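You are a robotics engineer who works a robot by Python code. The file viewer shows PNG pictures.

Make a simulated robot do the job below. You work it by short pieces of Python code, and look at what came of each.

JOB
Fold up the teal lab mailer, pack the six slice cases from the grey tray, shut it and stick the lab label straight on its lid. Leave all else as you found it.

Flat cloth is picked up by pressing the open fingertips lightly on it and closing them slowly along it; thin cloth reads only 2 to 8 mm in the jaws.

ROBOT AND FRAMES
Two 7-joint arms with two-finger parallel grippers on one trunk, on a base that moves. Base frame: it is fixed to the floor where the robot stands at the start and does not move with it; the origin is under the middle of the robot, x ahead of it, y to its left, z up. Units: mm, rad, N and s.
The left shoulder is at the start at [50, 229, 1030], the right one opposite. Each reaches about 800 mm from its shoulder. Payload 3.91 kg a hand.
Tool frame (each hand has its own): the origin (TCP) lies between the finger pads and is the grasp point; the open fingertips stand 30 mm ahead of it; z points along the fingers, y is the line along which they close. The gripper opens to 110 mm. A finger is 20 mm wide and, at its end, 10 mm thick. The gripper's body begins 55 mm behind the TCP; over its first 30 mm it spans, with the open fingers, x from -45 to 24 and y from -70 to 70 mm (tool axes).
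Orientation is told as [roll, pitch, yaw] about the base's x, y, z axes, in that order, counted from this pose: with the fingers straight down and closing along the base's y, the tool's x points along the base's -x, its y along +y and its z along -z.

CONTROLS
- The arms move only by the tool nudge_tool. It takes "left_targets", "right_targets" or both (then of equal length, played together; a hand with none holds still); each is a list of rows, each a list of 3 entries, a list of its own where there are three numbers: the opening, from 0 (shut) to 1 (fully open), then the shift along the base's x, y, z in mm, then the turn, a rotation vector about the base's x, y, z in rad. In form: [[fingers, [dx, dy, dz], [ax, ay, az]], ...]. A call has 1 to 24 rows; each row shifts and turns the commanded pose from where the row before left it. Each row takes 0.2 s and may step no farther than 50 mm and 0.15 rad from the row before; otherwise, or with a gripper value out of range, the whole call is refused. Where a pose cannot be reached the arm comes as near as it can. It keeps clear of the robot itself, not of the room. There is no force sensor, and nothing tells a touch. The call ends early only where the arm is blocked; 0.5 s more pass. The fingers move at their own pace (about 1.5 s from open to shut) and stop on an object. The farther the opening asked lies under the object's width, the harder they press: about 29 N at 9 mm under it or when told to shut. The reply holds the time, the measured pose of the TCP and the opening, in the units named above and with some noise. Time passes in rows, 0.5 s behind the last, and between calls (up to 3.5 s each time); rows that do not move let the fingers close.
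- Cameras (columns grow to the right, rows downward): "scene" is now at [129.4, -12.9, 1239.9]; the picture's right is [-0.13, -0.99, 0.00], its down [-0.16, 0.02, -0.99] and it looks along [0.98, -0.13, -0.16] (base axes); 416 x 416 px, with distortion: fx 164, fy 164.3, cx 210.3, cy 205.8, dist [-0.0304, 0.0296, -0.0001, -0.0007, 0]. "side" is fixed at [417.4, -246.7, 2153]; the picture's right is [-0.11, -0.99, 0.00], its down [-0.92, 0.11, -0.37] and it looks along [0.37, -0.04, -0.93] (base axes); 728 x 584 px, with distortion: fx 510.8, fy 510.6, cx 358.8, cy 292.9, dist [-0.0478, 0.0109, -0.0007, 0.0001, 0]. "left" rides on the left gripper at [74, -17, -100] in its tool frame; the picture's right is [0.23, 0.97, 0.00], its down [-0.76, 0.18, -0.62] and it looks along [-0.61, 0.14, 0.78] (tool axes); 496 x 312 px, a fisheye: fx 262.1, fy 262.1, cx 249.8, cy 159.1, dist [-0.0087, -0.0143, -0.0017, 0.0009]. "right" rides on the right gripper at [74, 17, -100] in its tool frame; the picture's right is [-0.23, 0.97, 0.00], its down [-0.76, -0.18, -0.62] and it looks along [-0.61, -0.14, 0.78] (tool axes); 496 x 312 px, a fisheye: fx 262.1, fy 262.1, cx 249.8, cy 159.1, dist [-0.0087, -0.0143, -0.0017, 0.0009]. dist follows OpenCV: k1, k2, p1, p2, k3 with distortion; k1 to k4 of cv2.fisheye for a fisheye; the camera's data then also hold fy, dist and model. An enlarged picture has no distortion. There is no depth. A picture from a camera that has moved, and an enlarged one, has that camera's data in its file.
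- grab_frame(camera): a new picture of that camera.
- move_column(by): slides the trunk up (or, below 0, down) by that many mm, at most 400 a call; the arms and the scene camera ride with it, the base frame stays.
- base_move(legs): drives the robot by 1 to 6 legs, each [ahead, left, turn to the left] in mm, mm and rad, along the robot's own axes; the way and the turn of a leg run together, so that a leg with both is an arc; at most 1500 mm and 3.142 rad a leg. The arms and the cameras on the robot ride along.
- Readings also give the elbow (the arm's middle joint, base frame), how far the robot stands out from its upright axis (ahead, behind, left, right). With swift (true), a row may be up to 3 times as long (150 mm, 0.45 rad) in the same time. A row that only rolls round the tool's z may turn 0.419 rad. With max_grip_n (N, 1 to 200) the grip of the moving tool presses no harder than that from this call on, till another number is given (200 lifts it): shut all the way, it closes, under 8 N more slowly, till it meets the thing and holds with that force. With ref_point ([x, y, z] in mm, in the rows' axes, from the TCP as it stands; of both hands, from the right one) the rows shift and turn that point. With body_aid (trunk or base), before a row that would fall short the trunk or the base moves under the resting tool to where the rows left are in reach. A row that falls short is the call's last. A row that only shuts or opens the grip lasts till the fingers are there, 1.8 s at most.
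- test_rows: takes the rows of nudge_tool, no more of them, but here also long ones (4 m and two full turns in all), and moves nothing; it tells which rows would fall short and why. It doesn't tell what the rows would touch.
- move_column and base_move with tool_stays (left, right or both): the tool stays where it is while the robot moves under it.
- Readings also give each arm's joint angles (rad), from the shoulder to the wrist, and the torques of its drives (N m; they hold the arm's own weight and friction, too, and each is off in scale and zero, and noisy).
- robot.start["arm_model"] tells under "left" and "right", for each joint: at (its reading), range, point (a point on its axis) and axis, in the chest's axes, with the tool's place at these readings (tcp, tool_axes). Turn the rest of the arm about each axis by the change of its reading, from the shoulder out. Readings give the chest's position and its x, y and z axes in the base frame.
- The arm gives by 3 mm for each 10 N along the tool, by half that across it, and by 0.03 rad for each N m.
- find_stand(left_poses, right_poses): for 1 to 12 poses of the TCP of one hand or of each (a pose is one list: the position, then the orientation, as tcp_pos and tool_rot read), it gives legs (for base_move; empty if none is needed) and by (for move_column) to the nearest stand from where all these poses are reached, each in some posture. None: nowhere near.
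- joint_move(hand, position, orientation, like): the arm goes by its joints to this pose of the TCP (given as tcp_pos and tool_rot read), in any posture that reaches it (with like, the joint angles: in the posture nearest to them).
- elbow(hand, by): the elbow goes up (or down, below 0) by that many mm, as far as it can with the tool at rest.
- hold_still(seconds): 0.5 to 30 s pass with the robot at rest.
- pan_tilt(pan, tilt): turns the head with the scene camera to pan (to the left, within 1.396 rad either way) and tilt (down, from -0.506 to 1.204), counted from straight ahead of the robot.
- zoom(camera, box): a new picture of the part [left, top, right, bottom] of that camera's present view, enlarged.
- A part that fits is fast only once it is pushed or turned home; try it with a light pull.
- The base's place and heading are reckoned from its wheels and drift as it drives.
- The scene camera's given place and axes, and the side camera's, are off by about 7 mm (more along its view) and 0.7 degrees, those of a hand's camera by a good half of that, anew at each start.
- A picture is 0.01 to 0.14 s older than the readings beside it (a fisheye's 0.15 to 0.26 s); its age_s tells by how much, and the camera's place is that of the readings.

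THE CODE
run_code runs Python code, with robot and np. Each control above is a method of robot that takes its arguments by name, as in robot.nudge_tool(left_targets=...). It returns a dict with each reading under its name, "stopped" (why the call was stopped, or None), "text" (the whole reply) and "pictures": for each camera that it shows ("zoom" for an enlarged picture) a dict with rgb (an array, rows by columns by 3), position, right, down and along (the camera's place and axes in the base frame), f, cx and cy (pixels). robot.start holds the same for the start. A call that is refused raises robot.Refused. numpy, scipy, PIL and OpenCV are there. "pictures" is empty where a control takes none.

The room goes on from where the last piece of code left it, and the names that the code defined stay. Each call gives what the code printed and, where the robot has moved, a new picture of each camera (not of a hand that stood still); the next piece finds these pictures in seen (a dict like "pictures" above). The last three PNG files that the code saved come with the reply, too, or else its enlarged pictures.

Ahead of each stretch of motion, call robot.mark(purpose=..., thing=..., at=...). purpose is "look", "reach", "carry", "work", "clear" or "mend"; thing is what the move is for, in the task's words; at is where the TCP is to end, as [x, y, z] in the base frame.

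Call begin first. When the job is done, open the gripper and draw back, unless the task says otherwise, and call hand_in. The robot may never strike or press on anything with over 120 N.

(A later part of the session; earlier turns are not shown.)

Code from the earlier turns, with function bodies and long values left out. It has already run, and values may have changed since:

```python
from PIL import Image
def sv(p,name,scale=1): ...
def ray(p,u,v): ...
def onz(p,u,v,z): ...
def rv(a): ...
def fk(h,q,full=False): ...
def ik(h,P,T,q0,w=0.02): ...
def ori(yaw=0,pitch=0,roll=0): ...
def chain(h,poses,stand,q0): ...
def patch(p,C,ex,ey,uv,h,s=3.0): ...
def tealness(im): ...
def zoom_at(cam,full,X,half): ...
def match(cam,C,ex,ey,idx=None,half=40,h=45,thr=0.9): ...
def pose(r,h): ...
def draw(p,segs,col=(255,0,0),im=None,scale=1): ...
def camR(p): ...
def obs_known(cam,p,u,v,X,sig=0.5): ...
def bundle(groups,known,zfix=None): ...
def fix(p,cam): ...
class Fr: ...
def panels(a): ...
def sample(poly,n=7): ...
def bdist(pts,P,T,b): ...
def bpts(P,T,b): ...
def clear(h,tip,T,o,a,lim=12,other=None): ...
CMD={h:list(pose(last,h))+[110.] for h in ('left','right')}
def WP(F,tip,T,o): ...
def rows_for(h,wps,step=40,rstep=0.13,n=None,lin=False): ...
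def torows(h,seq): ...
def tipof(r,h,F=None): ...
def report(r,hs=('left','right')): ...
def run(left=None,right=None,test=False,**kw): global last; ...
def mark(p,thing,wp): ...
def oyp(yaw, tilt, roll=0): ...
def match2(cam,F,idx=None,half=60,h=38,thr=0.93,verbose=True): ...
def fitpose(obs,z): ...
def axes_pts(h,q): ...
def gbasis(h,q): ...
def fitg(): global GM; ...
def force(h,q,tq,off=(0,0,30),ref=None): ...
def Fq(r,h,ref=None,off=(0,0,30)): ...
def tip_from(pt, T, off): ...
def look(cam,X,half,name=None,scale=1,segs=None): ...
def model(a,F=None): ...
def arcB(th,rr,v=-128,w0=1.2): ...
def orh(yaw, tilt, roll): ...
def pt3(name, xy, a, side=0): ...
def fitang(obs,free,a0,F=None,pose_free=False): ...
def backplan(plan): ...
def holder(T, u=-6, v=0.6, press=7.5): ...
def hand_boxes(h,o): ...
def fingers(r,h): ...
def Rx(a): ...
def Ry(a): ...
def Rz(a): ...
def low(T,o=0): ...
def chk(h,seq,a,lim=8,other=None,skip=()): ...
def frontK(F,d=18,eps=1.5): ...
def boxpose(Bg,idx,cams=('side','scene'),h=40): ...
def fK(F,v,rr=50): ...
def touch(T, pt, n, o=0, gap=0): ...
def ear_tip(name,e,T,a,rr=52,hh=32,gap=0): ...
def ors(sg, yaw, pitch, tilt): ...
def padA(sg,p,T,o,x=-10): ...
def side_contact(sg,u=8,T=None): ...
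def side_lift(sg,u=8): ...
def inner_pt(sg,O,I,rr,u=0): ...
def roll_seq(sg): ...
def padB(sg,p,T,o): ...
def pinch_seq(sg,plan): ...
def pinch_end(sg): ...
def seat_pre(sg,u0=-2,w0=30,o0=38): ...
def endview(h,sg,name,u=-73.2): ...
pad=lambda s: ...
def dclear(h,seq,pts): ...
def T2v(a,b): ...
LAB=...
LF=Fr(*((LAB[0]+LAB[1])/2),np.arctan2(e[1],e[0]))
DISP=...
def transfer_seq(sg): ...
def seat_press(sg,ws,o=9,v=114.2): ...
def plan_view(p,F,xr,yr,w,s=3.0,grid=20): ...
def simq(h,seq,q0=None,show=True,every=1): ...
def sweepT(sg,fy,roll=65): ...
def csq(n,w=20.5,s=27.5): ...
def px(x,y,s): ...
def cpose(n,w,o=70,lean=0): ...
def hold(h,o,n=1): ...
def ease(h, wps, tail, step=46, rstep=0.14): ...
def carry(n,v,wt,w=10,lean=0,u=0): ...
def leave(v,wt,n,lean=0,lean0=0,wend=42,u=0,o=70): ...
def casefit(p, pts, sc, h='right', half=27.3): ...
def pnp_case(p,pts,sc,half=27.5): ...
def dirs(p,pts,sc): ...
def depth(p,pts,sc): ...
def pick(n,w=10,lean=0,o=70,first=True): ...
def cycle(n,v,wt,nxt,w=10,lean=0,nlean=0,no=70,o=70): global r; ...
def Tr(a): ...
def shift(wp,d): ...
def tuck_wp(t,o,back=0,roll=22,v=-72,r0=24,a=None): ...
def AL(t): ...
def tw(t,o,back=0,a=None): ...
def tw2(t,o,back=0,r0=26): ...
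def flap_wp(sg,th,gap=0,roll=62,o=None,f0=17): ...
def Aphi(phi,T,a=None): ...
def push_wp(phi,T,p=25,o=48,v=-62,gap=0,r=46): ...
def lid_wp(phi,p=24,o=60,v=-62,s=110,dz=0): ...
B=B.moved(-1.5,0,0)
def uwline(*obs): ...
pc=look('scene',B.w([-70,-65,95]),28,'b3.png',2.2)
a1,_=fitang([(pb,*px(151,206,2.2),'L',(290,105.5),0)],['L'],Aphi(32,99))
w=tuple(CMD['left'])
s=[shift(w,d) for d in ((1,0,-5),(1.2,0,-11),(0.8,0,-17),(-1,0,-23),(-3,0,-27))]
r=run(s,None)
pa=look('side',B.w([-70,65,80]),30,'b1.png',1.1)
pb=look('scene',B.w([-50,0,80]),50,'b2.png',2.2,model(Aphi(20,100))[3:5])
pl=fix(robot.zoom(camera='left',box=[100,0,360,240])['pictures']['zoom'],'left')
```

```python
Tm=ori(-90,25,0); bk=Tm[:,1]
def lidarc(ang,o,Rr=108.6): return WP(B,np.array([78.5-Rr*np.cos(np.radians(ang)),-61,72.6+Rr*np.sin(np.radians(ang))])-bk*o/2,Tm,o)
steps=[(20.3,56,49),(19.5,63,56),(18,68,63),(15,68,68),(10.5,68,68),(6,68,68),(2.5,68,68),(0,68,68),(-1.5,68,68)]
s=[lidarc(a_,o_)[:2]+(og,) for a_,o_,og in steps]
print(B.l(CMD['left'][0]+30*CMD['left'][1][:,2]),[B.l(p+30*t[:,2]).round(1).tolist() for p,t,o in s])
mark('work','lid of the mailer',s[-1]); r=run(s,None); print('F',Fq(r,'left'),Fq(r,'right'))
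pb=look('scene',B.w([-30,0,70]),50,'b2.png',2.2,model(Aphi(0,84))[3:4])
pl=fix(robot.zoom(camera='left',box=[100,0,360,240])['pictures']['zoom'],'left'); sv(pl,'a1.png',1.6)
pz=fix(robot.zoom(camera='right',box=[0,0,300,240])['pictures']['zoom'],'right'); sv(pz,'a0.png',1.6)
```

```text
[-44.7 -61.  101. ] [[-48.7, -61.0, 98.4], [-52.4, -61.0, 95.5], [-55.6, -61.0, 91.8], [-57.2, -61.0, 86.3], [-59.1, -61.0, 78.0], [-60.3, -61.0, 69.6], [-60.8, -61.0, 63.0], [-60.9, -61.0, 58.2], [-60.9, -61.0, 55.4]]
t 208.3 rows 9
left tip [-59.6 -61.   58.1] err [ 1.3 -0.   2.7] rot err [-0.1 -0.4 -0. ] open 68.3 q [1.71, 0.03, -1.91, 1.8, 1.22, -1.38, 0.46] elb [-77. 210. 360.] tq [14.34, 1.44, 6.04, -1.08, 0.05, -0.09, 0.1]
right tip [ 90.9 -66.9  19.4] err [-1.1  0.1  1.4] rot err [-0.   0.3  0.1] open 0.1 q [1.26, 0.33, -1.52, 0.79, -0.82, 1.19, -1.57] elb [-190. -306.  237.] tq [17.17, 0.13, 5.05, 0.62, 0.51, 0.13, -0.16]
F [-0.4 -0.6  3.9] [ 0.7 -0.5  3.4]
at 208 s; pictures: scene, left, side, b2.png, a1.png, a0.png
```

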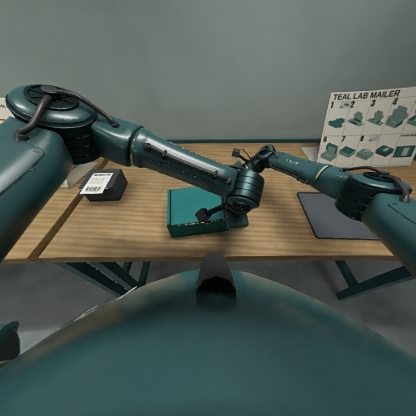

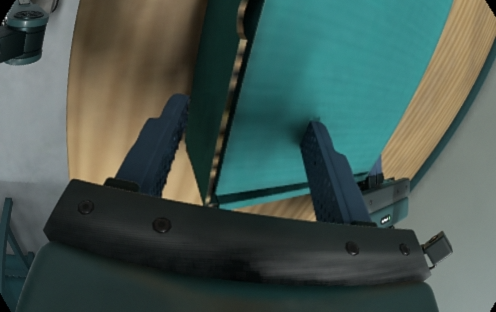

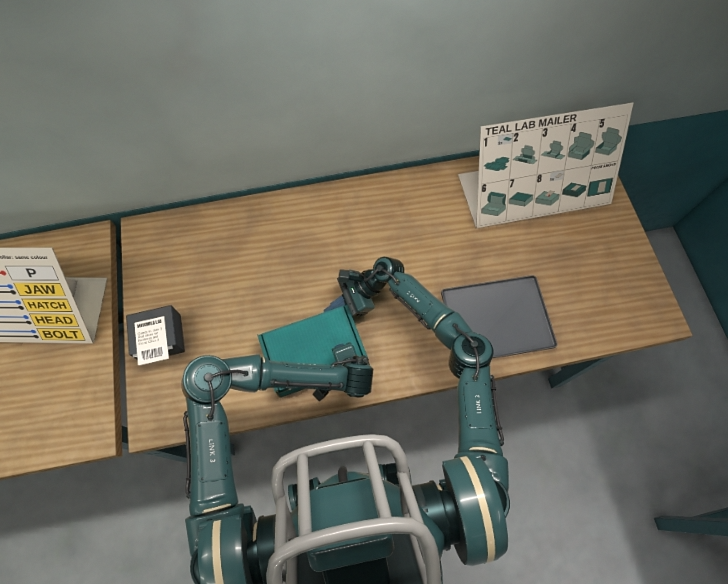

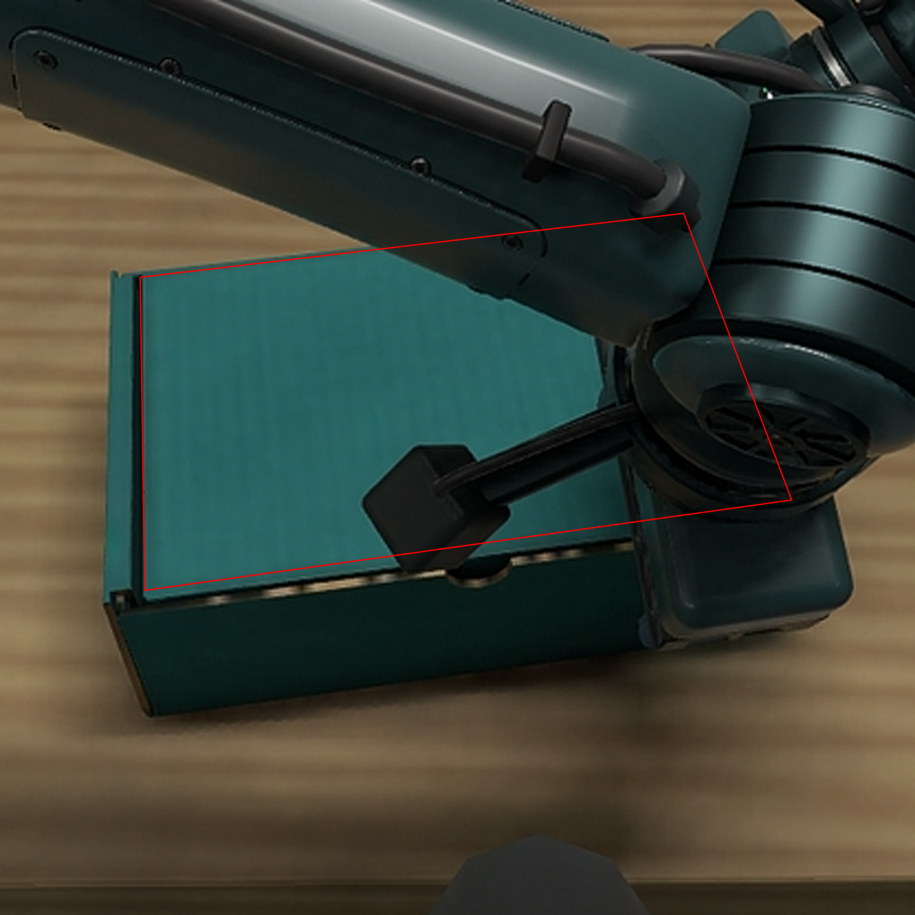

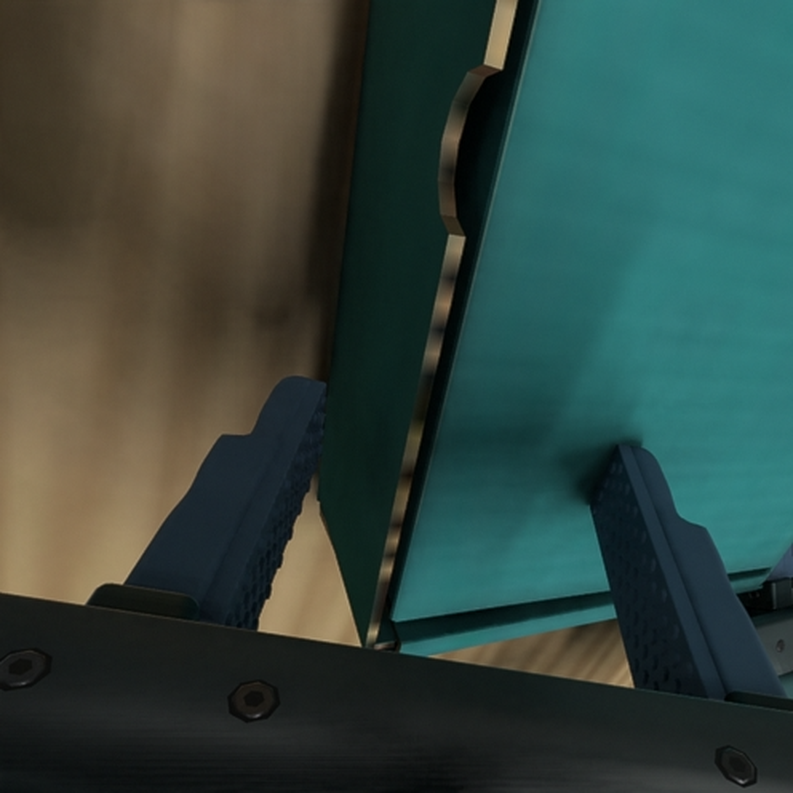

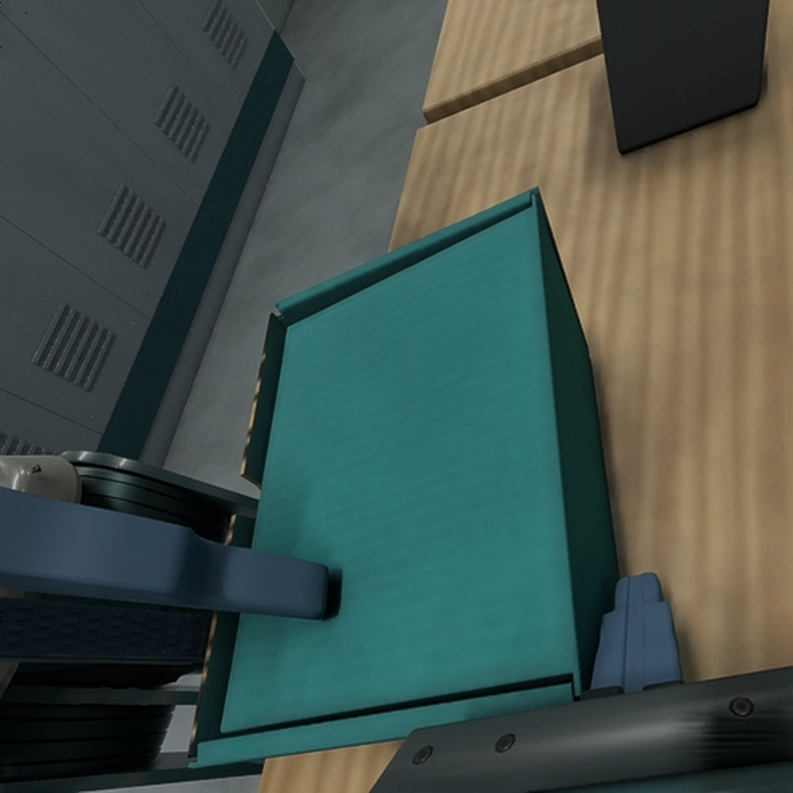

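```python
w=tuple(CMD['left']); s=[shift(w,(0,0,-2.5)),shift(w,(0,0,-5))]
mark('work','lid of the mailer',s[-1]); r=run(s,None); print('F',Fq(r,'left'))
pz0=fix(robot.zoom(camera='right',box=[40,60,240,240])['pictures']['zoom'],'right'); sv(pz0,'a0.png',1.6)
s=[shift(w,(0,0,2)),shift(w,(-1,0,10)),shift(w,(-4,2,24))]
mark('clear','lid of the mailer',s[-1]); r=run(s,None); print('F',Fq(r,'left'))
pz=fix(robot.zoom(camera='right',box=[40,60,240,240])['pictures']['zoom'],'right'); sv(pz,'a1.png',1.6)
pb=look('scene',B.w([-30,0,70]),50,'b2.png',2.2,model(Aphi(0,84))[3:4])
```

```text
t 208.9 rows 2
left tip [-59.5 -61.3  58.1] err [ 1.3 -0.3  7.7] rot err [-0.2 -1.1 -0. ] open 68.6 q [1.71, 0.02, -1.92, 1.8, 1.2, -1.39, 0.47] elb [-77. 209. 360.] tq [8.23, 0.26, 3.85, -1.77, 0.37, 0.84, 0.03]
right tip [ 90.8 -66.9  19.2] err [-1.2  0.1  1.2] rot err [-0.1  0.2 -0. ] open 0.1 q [1.26, 0.32, -1.52, 0.79, -0.82, 1.19, -1.57] elb [-193. -307.  235.] tq [17.39, -0.44, 5.17, 1.13, 0.72, 0.5, -0.12]
F [-4.1  2.3 18.8]
t 210.6 rows 3
left tip [-63.9 -58.   79.2] err [ 1.   1.  -0.2] rot err [0.1 0.2 0. ] open 68.2 q [1.74, 0.05, -1.87, 1.83, 1.26, -1.42, 0.45] elb [-79. 215. 372.] tq [17.07, 0.88, 9.43, -1.21, -0.25, -0.27, 0.08]
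right tip [ 90.7 -66.9  19.8] err [-1.3  0.1  1.8] rot err [-0.1  0.3 -0.1] open 0.1 q [1.26, 0.33, -1.52, 0.79, -0.82, 1.19, -1.57] elb [-191. -308.  236.] tq [18.42, 0.67, 5.19, 0.67, 0.58, -0.06, -0.12]
F [ 2.4 -0.1 -6.2]
at 211 s; pictures: scene, left, side, a0.png, a1.png, b2.png
```

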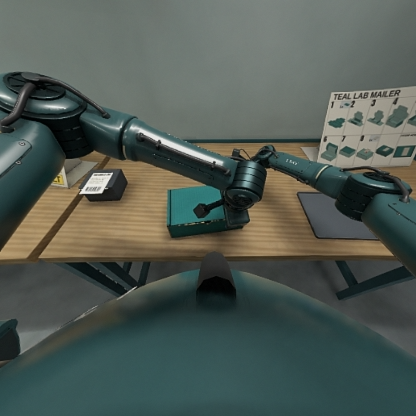

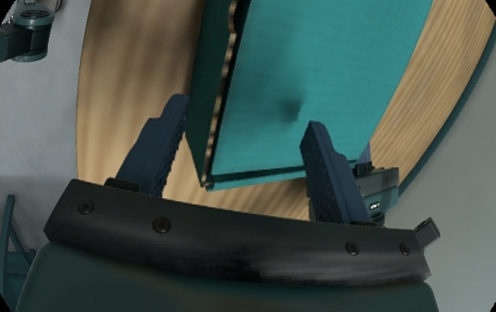

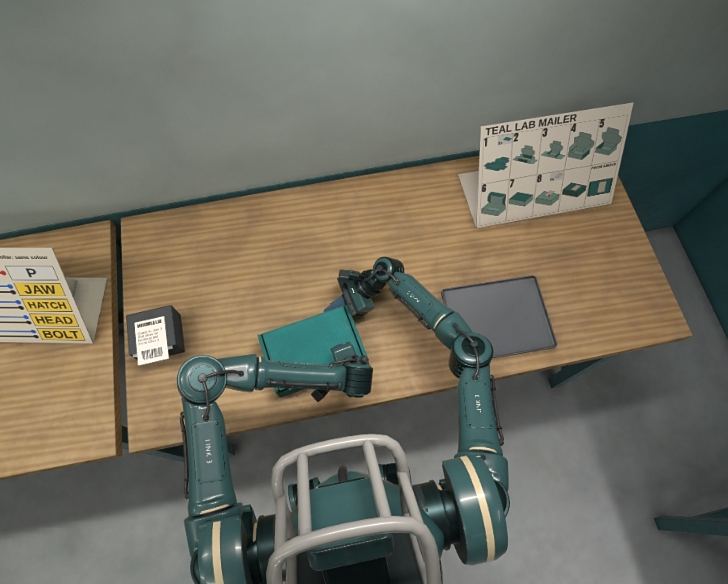

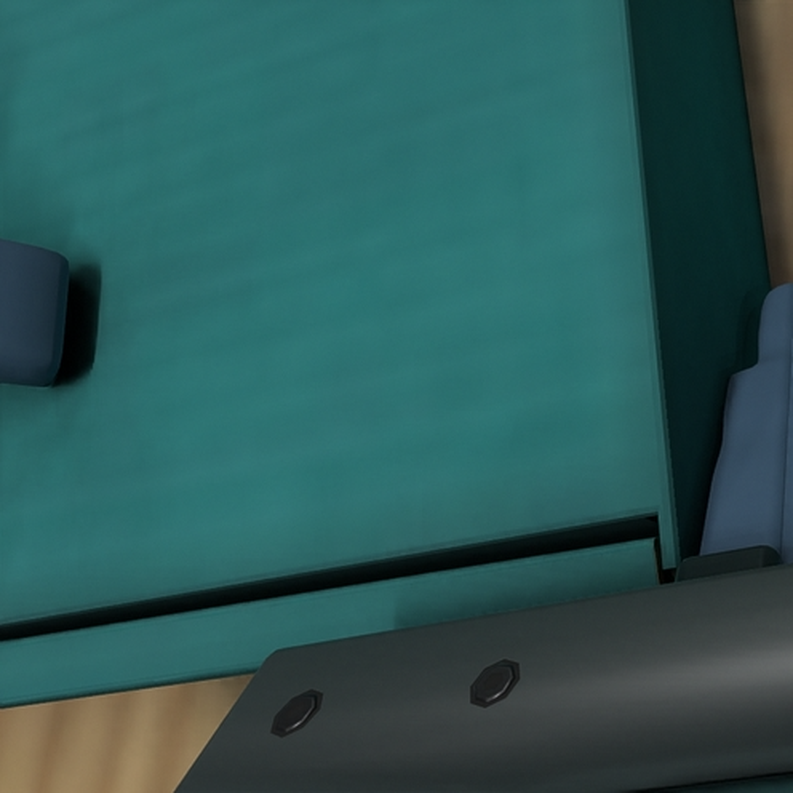

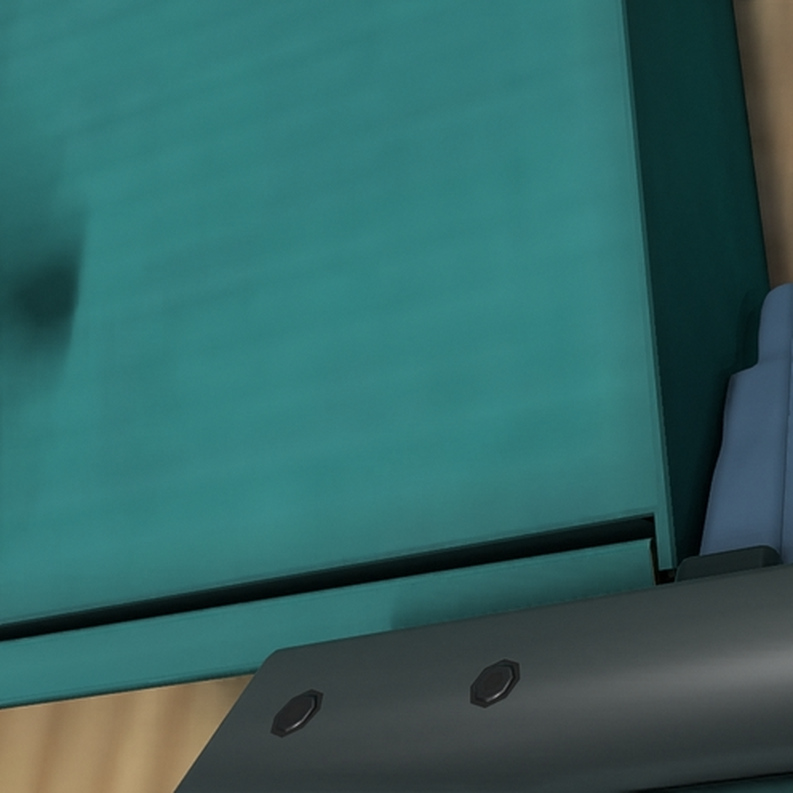

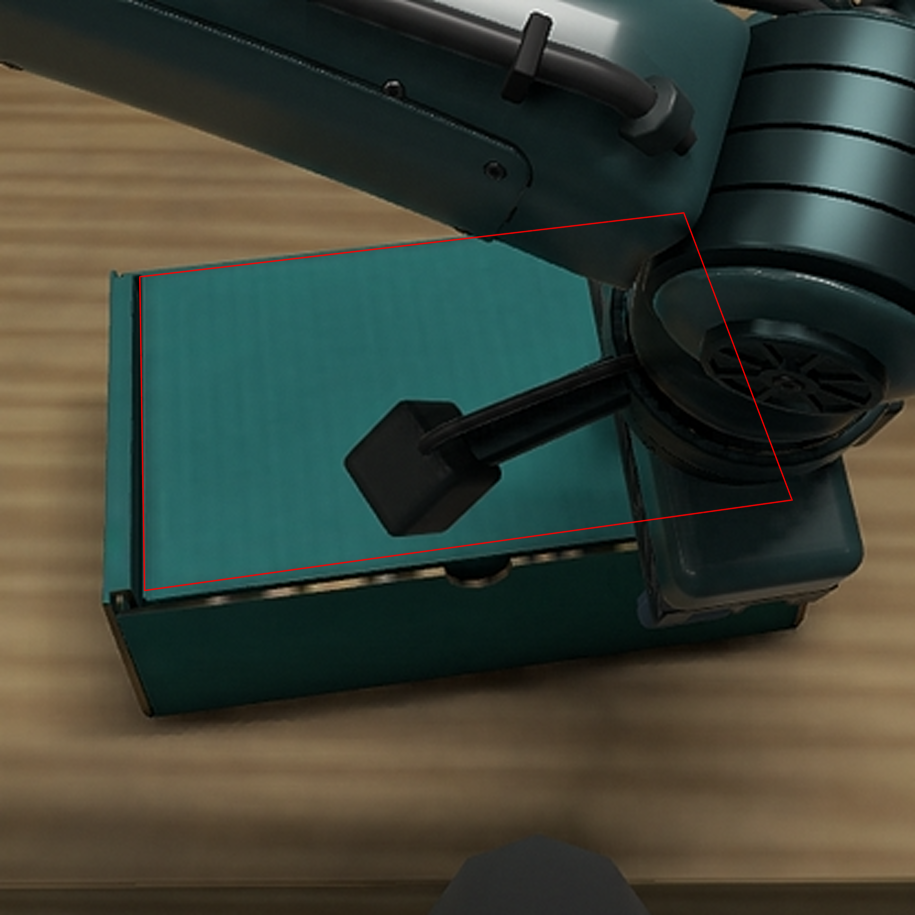

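```python
segs=[list(np.c_[np.array(LAB)[:,:2],np.full(4,933.3)][[0,1,2,3,0]])]
p1=look('side',LF.w([50,0,-20]),40,'b1.png',1.5,segs)
p2=look('scene',LF.w([50,0,-25]),30,'b2.png',2.6,segs)
p3=fix(robot.zoom(camera='right',box=[130,0,330,130])['pictures']['zoom'],'right'); sv(p3,'a0.png',1.6)
print(LAB, LF.o, np.degrees(LF.yaw), B.o,np.degrees(B.yaw), B.l(LF.o)); print(np.array([LF.l(x) for x in DISP]).min(0),np.array([LF.l(x) for x in DISP]).max(0))
```

```text
[[785.2 248.9 933.4]
 [794.5 173.8 932.9]
 [906.7 186.8 933.7]
 [897.7 262.1 933.5]] [789.9 211.4 933.2] 6.638870158448052 [ 780.6 -181.3  858.2] 14.05 [104.3 378.7  75. ]
[ -0. -60. -72.] [138.  60.   0.]
at 211 s; pictures: b1.png, b2.png, a0.png
```

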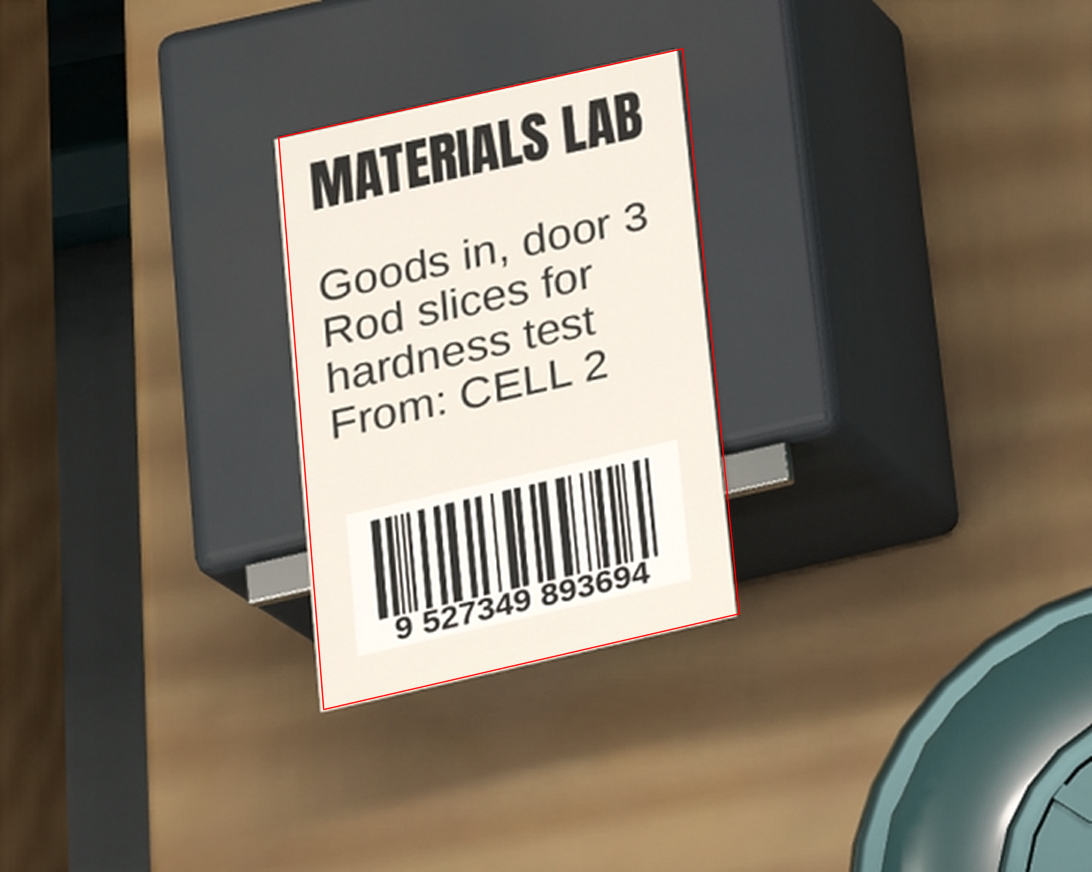

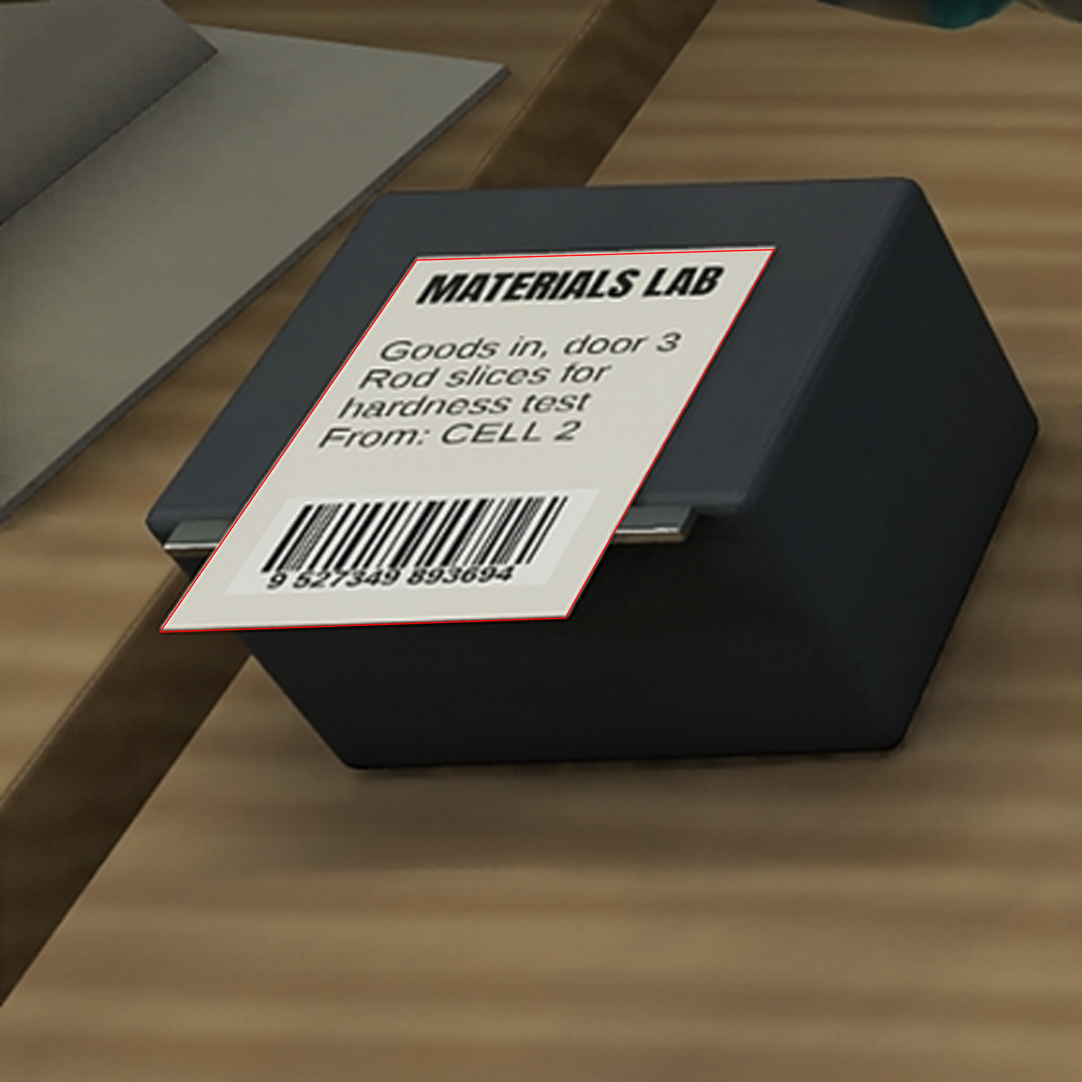

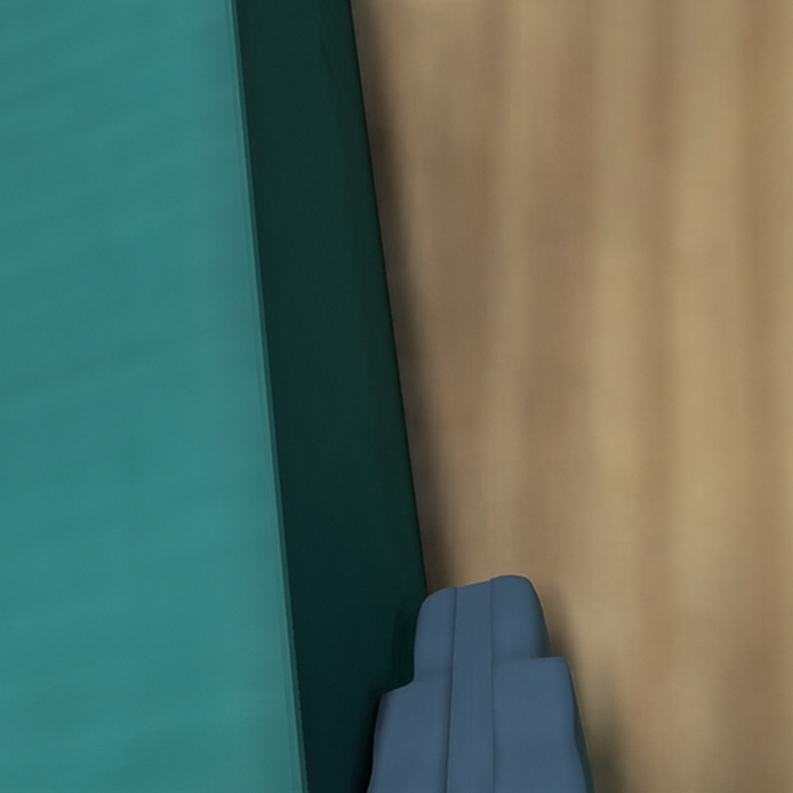

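```python
pS=fix(robot.grab_frame(camera='side')['pictures']['side'],'side'); pC=fix(robot.grab_frame(camera='scene')['pictures']['scene'],'scene')
print('card foot right',onz(pS,92,343,858.2),'base far',onz(pS,106,279,858.2),'foot left',onz(pS,0,340,858.2))
def labT(yo,pitch=90): return Rz(yo)@ori(-90,pitch,0)
for yo in (0,-15,-30):
    print('yaw offset',yo)
    Tl=labT(yo); Tp=rv(np.array([0,1.,0])*np.radians(8))@Tl
    s1=rows_for('left',[WP(B,(-80,-20,125),ori(-90,38,0),50),WP(B,(-30,170,125),Rz(-7+yo*0.6)@ori(-90,68,0),34),WP(LF,np.array([16,0,0])-55*Tl[:,2]+[0,0,4],Tl,30),WP(LF,(16,0,0),Tl,30)],step=46,rstep=0.145)
    keep=list(CMD['left']); CMD['left']=list(s1[-1])
    s2=rows_for('left',[WP(LF,(-20,-10,40),Tl,0),WP(B,(-20,150,130),Tp,0),WP(B,(-36,0,100),Tp,0),WP(B,(-36,0,87),Tp,0)],step=46); CMD['left']=keep
    simq('left',s1+s2,every=4); print(len(s1),len(s2))
    t=robot.test_rows(left_targets=torows('left',(s1+s2)[1::2]+[s2[-1]])); print(t['text'])
```

```text
card foot right [881.9 406.1 858.2] base far [1065.5  380.4  858.2] foot left [918.5 658.6 858.2]
yaw offset 0
0 [-77. -40. 110.] [1.83, 0.06, -1.85, 1.99, 1.22, -1.51, 0.57] e 0.0 0.000 wr 366 elb [ 648.   13. 1254.]
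4 [-53.  85. 127.] [1.95, 0.29, -2.19, 2.48, 0.68, -1.67, 0.85] e 0.0 0.000 wr 237 elb [ 626.   86. 1279.]
5 [-42. 126. 126.] [1.95, 0.32, -2.36, 2.48, 0.5, -1.7, 0.9] e 16.7 0.048 wr 235 elb [ 623.   96. 1277.]
6 [-32. 164. 125.] [1.88, 0.42, -2.54, 2.48, 0.18, -1.78, 0.9] e 27.7 0.066 wr 235 elb [ 617.  128. 1252.]
7 [-21. 202. 122.] [1.5, 0.96, -2.28, 2.48, -0.34, -1.63, 0.44] e 27.2 0.060 wr 235 elb [ 520.  250. 1154.]
8 [ -7. 245. 115.] [1.14, 1.31, -1.93, 2.48, -0.55, -1.31, 0.3] e 13.8 0.033 wr 235 elb [ 414.  292. 1131.]
12 [ 58. 379.  81.] [1.08, 1.52, -1.98, 2.07, -1.09, -1.02, 0.88] e 0.0 0.000 wr 346 elb [ 353.  302. 1156.]
16 [ 86. 373. 113.] [1.15, 1.51, -1.92, 2.07, -1.02, -0.95, 0.83] e 0.0 0.000 wr 347 elb [ 356.  303. 1158.]
20 [ 19. 262. 128.] [1.12, 1.28, -1.92, 2.43, -0.69, -1.42, 0.37] e 0.0 0.000 wr 250 elb [ 418.  290. 1127.]
24 [-30.  90. 127.] [0.87, 0.52, -1.66, 2.32, -0.63, -1.98, -0.05] e 0.0 0.000 wr 279 elb [550. 144. 999.]
27 [-36.   0.  87.] [0.77, 0.22, -1.63, 2.0, -0.7, -1.94, -0.06] e 0.0 0.000 wr 363 elb [556.  56. 958.]
15 13
left hand would fall short: row 3, 4, 5, 6, 7 (row 3: joint 4 at its end (1 is at the shoulder); short by 22.0 mm and 0.052 rad; another posture of the arm reaches the last pose; with body_aid the robot looks for a place from which the rows are in reach)
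yaw offset -15
0 [-77. -41. 109.] [1.83, 0.06, -1.85, 1.99, 1.22, -1.51, 0.57] e 0.0 0.000 wr 367 elb [ 648.   13. 1253.]
4 [-55.  77. 127.] [1.98, 0.3, -2.22, 2.48, 0.65, -1.57, 0.82] e 2.1 0.007 wr 235 elb [ 621.   90. 1289.]
5 [-45. 116. 126.] [2.03, 0.31, -2.42, 2.48, 0.46, -1.55, 0.89] e 23.4 0.056 wr 235 elb [ 616.   93. 1298.]
6 [-35. 154. 125.] [1.6, 0.8, -2.24, 2.48, -0.1, -1.57, 0.42] e 37.0 0.053 wr 235 elb [ 558.  220. 1173.]
7 [-25. 189. 123.] [1.09, 1.22, -1.81, 2.48, -0.45, -1.19, 0.18] e 31.6 0.063 wr 235 elb [ 436.  284. 1117.]
8 [-12. 230. 118.] [1.06, 1.44, -1.8, 2.48, -0.58, -0.97, 0.28] e 14.8 0.040 wr 235 elb [ 375.  300. 1146.]
12 [ 50. 383.  86.] [1.02, 1.64, -1.87, 2.0, -1.48, -0.74, 1.23] e 0.0 0.000 wr 364 elb [ 320.  302. 1176.]
16 [102. 377.  97.] [1.06, 1.51, -1.83, 1.83, -1.53, -0.74, 1.33] e 0.0 0.000 wr 403 elb [ 356.  302. 1157.]
20 [ 38. 303. 126.] [1.06, 1.58, -1.83, 2.27, -1.07, -0.82, 0.77] e 0.0 0.000 wr 295 elb [ 337.  303. 1167.]
23 [-13. 176. 130.] [1.01, 1.14, -1.84, 2.48, -0.72, -1.35, 0.27] e 4.1 0.012 wr 235 elb [ 449.  274. 1097.]
24 [-23. 137. 130.] [1.06, 0.94, -1.88, 2.48, -0.64, -1.55, 0.2] e 2.7 0.008 wr 235 elb [ 500.  243. 1077.]
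28 [-36.  -0.  87.] [0.93, 0.4, -1.8, 2.15, -0.61, -1.74, 0.1] e 0.0 0.000 wr 326 elb [ 572.  110. 1000.]
16 13
left hand would fall short: row 3, 4, 5, 6, 7, 8, 9, 10, 11 (row 3: joint 4 at its end (1 is at the shoulder); short by 31.0 mm and 0.087 rad; another posture of the arm reaches the last pose; with body_aid the robot looks for a place from which the rows are in reach)
yaw offset -30
0 [-77. -41. 109.] [1.83, 0.06, -1.85, 1.99, 1.22, -1.51, 0.57] e 0.0 0.000 wr 367 elb [ 648.   13. 1253.]
4 [-57.  68. 127.] [1.98, 0.34, -2.2, 2.48, 0.62, -1.51, 0.75] e 3.2 0.009 wr 235 elb [ 617.  100. 1288.]
5 [-48. 104. 126.] [1.99, 0.42, -2.36, 2.48, 0.39, -1.45, 0.73] e 26.1 0.051 wr 235 elb [ 607.  126. 1283.]
6 [-38. 140. 126.] [1.62, 0.92, -2.2, 2.48, -0.09, -1.3, 0.31] e 40.0 0.017 wr 235 elb [ 531.  243. 1177.]
7 [-29. 173. 125.] [1.08, 1.32, -1.73, 2.48, -0.38, -0.9, 0.1] e 28.9 0.066 wr 235 elb [ 410.  293. 1131.]
8 [-19. 210. 121.] [1.11, 1.5, -1.79, 2.48, -0.53, -0.73, 0.23] e 12.2 0.037 wr 235 elb [ 361.  302. 1157.]
12 [ 42. 372.  92.] [1.05, 1.68, -1.82, 1.93, -1.95, -0.61, 1.67] e 0.0 0.000 wr 380 elb [ 309.  301. 1183.]
16 [120. 377.  75.] [1.05, 1.4, -1.81, 1.52, -2.09, -0.81, 1.9] e 0.0 0.000 wr 470 elb [ 385.  299. 1140.]
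20 [ 56. 337. 123.] [1.08, 1.64, -1.79, 1.97, -1.89, -0.63, 1.62] e 0.0 0.000 wr 371 elb [ 322.  302. 1176.]
24 [-13. 176. 130.] [1.06, 1.37, -1.85, 2.45, -0.88, -0.89, 0.46] e 0.0 0.000 wr 245 elb [ 395.  296. 1135.]
28 [-36.   8. 109.] [0.99, 0.64, -1.79, 2.29, -0.62, -1.38, 0.13] e 0.0 0.000 wr 287 elb [ 550.  176. 1032.]
29 [-36.   0.  87.] [0.95, 0.6, -1.81, 2.22, -0.67, -1.37, 0.17] e 0.0 0.000 wr 306 elb [ 549.  167. 1021.]
17 13
left hand would fall short: row 3, 4, 5, 6, 7, 8, 9, 10, 11, 12, 13 (row 3: joint 4 at its end (1 is at the shoulder); short by 31.0 mm and 0.087 rad; another posture of the arm reaches the last pose; with body_aid the robot looks for a place from which the rows are in reach)
at 211 s; pictures: scene, side
```

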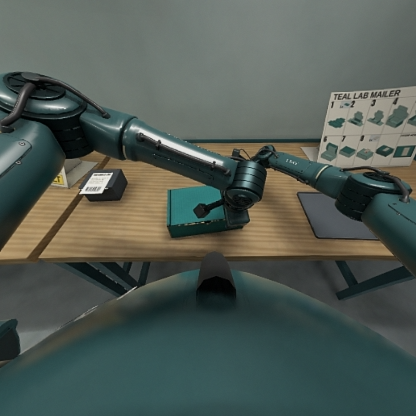

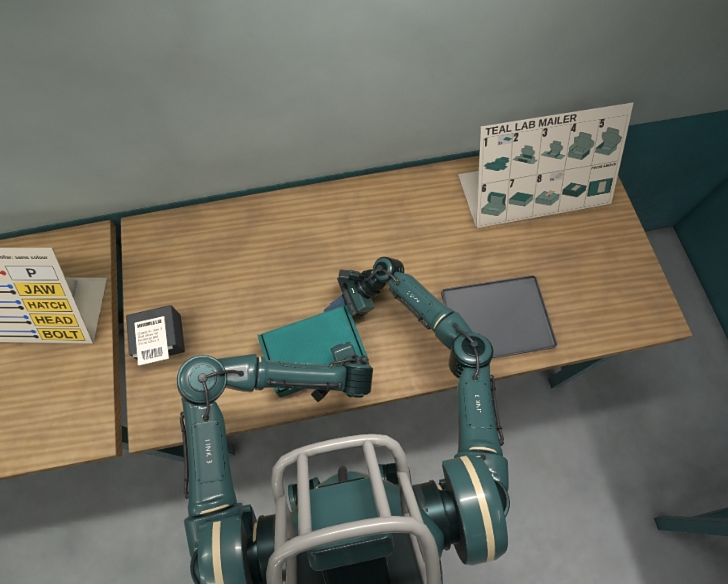

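```python
YO=-33; Tl=labT(YO); G0=np.array([15.,-5,0])
AC=Aphi(-1,84)
s1=rows_for('left',[WP(B,(-62,-40,112),ori(-90,27,0),60),WP(B,(-10,70,128),Rz(-10)@ori(-90,42,0),42),WP(B,(35,215,120),Rz(-26)@ori(-90,64,0),32),WP(B,(56,345,92),Rz(-38)@ori(-90,84,0),30),WP(LF,G0-52*Tl[:,2]+[0,-8,1],Tl,30),WP(LF,G0-30*Tl[:,2],Tl,30)],step=46,rstep=0.145)
chk('left',s1,AC,10); print(len(s1),'disp',dclear('left',s1,DISP)); q=simq('left',s1,every=2)
Tp=rv(np.array([0,1.,0])*np.radians(8))@Tl
keep=list(CMD['left']); CMD['left']=list(WP(LF,G0,Tl,0))
s2=rows_for('left',[WP(LF,G0+[-14,-2,30],Tl,0),WP(B,(60,230,122),Tp,0),WP(B,(-10,70,116),Tp,0),WP(B,(-36,-5,100),Tp,0),WP(B,(-36,-5,87),Tp,0)],step=46); CMD['left']=keep
simq('left',s2,q,every=2); chk('left',s2,AC,8)
RW=rows_for('right',[WP(B,(97,-76,28),sweepT(-1,0,51),0),WP(B,(100,-115,70),sweepT(-1,0,46),0),WP(B,(84,-132,112),sweepT(-1,0,32),0),WP(B,(58,-125,122),sweepT(-1,0,16),0)],n=10)
chk('right',RW,AC,4,other=('left',s1)); simq('right',RW+[WP(B,(52,0,75),Tr(0),0)],every=3)
_=run(s1,RW,test=True)
```

```text
14 disp 15.739952868995033
0 [-62. -39. 112.] [1.82, 0.11, -1.83, 1.93, 1.29, -1.46, 0.45] e 0.0 0.000 wr 381 elb [ 647.   30. 1251.]
2 [-29.  27. 125.] [1.89, 0.36, -1.93, 2.17, 1.06, -1.41, 0.41] e 0.0 0.000 wr 320 elb [ 624.  103. 1266.]
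4 [  0. 101. 129.] [1.92, 0.68, -2.1, 2.38, 0.69, -1.29, 0.31] e 0.0 0.000 wr 265 elb [ 573.  191. 1257.]
6 [ 23. 172. 124.] [1.91, 1.11, -2.3, 2.45, 0.21, -1.01, 0.13] e 0.0 0.000 wr 244 elb [ 476.  273. 1217.]
8 [ 41. 242. 116.] [1.85, 1.51, -2.37, 2.33, -0.25, -0.52, 0.11] e 0.0 0.000 wr 277 elb [ 362.  303. 1175.]
10 [ 50. 313. 100.] [1.78, 1.66, -2.41, 2.06, -1.73, -0.36, 1.41] e 0.0 0.000 wr 349 elb [ 314.  301. 1162.]
12 [ 71. 389.  79.] [1.65, 1.53, -2.47, 1.64, -2.15, -0.85, 1.91] e 0.0 0.000 wr 446 elb [ 352.  303. 1166.]
13 [ 96. 391.  75.] [1.58, 1.4, -2.47, 1.51, -2.06, -0.96, 1.92] e 0.0 0.000 wr 471 elb [ 390.  300. 1164.]
0 [104. 371. 106.] [1.67, 1.47, -2.42, 1.62, -2.11, -0.81, 1.94] e 0.0 0.000 wr 449 elb [ 373.  302. 1169.]
2 [ 84. 312. 119.] [1.71, 1.53, -2.37, 1.92, -1.8, -0.56, 1.59] e 0.0 0.000 wr 382 elb [ 354.  303. 1169.]
4 [ 59. 227. 122.] [1.71, 1.38, -2.4, 2.18, -1.07, -0.66, 0.9] e 0.0 0.000 wr 317 elb [ 398.  299. 1174.]
6 [ 29. 157. 121.] [1.63, 1.15, -2.39, 2.3, -0.84, -0.94, 0.69] e 0.0 0.000 wr 285 elb [ 466.  280. 1172.]
8 [ -3.  88. 117.] [1.45, 0.91, -2.23, 2.36, -0.69, -1.21, 0.51] e 0.0 0.000 wr 271 elb [ 530.  240. 1142.]
10 [-32.   7. 108.] [1.22, 0.62, -2.01, 2.29, -0.59, -1.39, 0.32] e 0.0 0.000 wr 289 elb [ 578.  175. 1080.]
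11 [-36.  -5.  87.] [1.17, 0.56, -2.03, 2.22, -0.62, -1.41, 0.34] e 0.0 0.000 wr 307 elb [ 583.  159. 1065.]
left 9 [-17.  50. 114.] ['rail-F 3', 'rail-eFl 3', 'rail-Ol 4']
left 11 [-36.  -5.  87.] ['fB-L 5', 'fB2-F 4', 'fB2-L 3', 'fB2-T 5']
right 0 [ 98. -82.  34.] ['fB2-B 4', 'fB2-eBr 4']
0 [ 98. -82.  34.] [1.3, 0.33, -1.52, 0.77, -0.81, 1.23, -1.57] e 0.0 0.000 wr 581 elb [ 672. -527. 1100.]
3 [  97. -122.   84.] [1.44, 0.42, -1.58, 0.89, -0.89, 1.29, -1.44] e 0.0 0.000 wr 568 elb [ 674. -553. 1143.]
6 [  80. -132.  115.] [1.6, 0.47, -1.68, 1.09, -1.03, 1.3, -1.22] e 0.0 0.000 wr 543 elb [ 671. -567. 1186.]
9 [  58. -125.  122.] [1.72, 0.45, -1.78, 1.26, -1.16, 1.32, -1.0] e 0.0 0.000 wr 517 elb [ 671. -560. 1218.]
10 [52.  0. 75.] [1.69, 0.01, -1.87, 1.1, -1.33, 1.37, -0.7] e 0.0 0.000 wr 541 elb [ 685. -426. 1209.]
every row is in reach
at 211 s; pictures: scene, side
```

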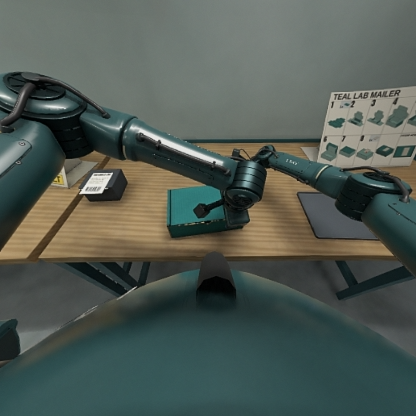

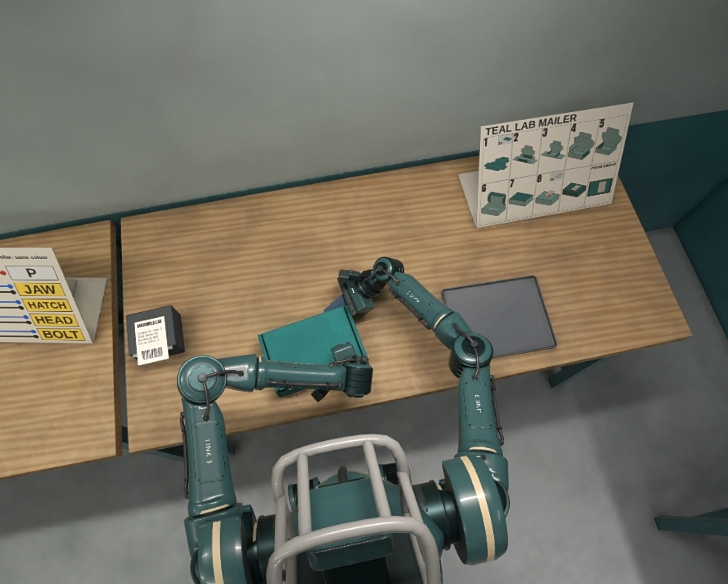

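```python
s1=rows_for('left',[WP(B,(-60,-40,112),ori(-90,27,0),60),WP(B,(5,70,126),Rz(-8)@ori(-90,41,0),42),WP(B,(56,210,118),Rz(-20)@ori(-90,63,0),32),WP(B,(62,340,92),Rz(-35)@ori(-90,84,0),30),WP(LF,G0-44*Tl[:,2]+[0,-6,1],Tl,30),WP(LF,G0-30*Tl[:,2],Tl,30)],step=44,rstep=0.14)
chk('left',s1,AC,10); print(len(s1),'disp',dclear('left',s1,DISP)); q=simq('left',s1,every=2)
robot.mark(purpose='reach',thing='lab label',at=[float(x) for x in WP(LF,G0,Tl,0)[0].round()])
r=run(s1,RW)
lab=[list(np.array(LAB)[[0,1,2,3,0]])]
p1=look('side',LF.w([10,10,0]),40,'b1.png',1.3,lab+fingers(r,'left'))
p2=look('scene',LF.w([10,10,0]),26,'b2.png',2.4,lab+fingers(r,'left'))
pl=fix(robot.zoom(camera='left',box=[140,0,360,220])['pictures']['zoom'],'left')
Image.fromarray(draw(pl,lab+fingers(r,'left'),scale=2)).save('a1.png')
```

```text
13 disp 15.739952868994996
0 [-59. -38. 113.] [1.82, 0.12, -1.83, 1.93, 1.28, -1.46, 0.45] e 0.0 0.000 wr 380 elb [ 646.   32. 1252.]
2 [-16.  32. 124.] [1.88, 0.37, -1.94, 2.14, 1.06, -1.39, 0.38] e 0.0 0.000 wr 327 elb [ 622.  108. 1264.]
4 [ 21. 108. 126.] [1.91, 0.7, -2.11, 2.32, 0.68, -1.27, 0.29] e 0.0 0.000 wr 280 elb [ 571.  195. 1253.]
6 [ 48. 183. 121.] [1.88, 1.09, -2.28, 2.38, 0.18, -1.01, 0.17] e 0.0 0.000 wr 264 elb [ 480.  271. 1214.]
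8 [ 61. 259. 111.] [1.78, 1.48, -2.34, 2.26, -0.44, -0.54, 0.31] e 0.0 0.000 wr 297 elb [ 369.  303. 1174.]
10 [ 61. 334.  93.] [1.69, 1.61, -2.4, 1.95, -1.84, -0.53, 1.53] e 0.0 0.000 wr 376 elb [ 328.  303. 1165.]
12 [ 96. 391.  75.] [1.57, 1.41, -2.46, 1.51, -2.07, -0.96, 1.92] e 0.0 0.000 wr 471 elb [ 389.  300. 1164.]
t 214.3 rows 13
left tip [ 97.2 388.2  75.5] err [ 1.5 -3.   0.5] rot err [0.1 0.2 0.3] open 30.1 q [1.37, 1.43, -2.22, 1.52, -2.11, -0.92, 1.93] elb [-269.  566.  299.] tq [9.82, 2.14, 8.57, -0.81, 0.37, -0.73, 0.02]
right tip [  56.2 -124.2  123.1] err [-1.8  0.8  1.1] rot err [ 0.2 -0.1 -0.1] open 0.1 q [1.72, 0.45, -1.79, 1.26, -1.15, 1.31, -1.0] elb [-199. -344.  362.] tq [17.45, -0.12, 6.37, -1.31, 0.15, -0.27, -0.11]
at 214 s; pictures: scene, right, left, side, b1.png, b2.png, a1.png
```

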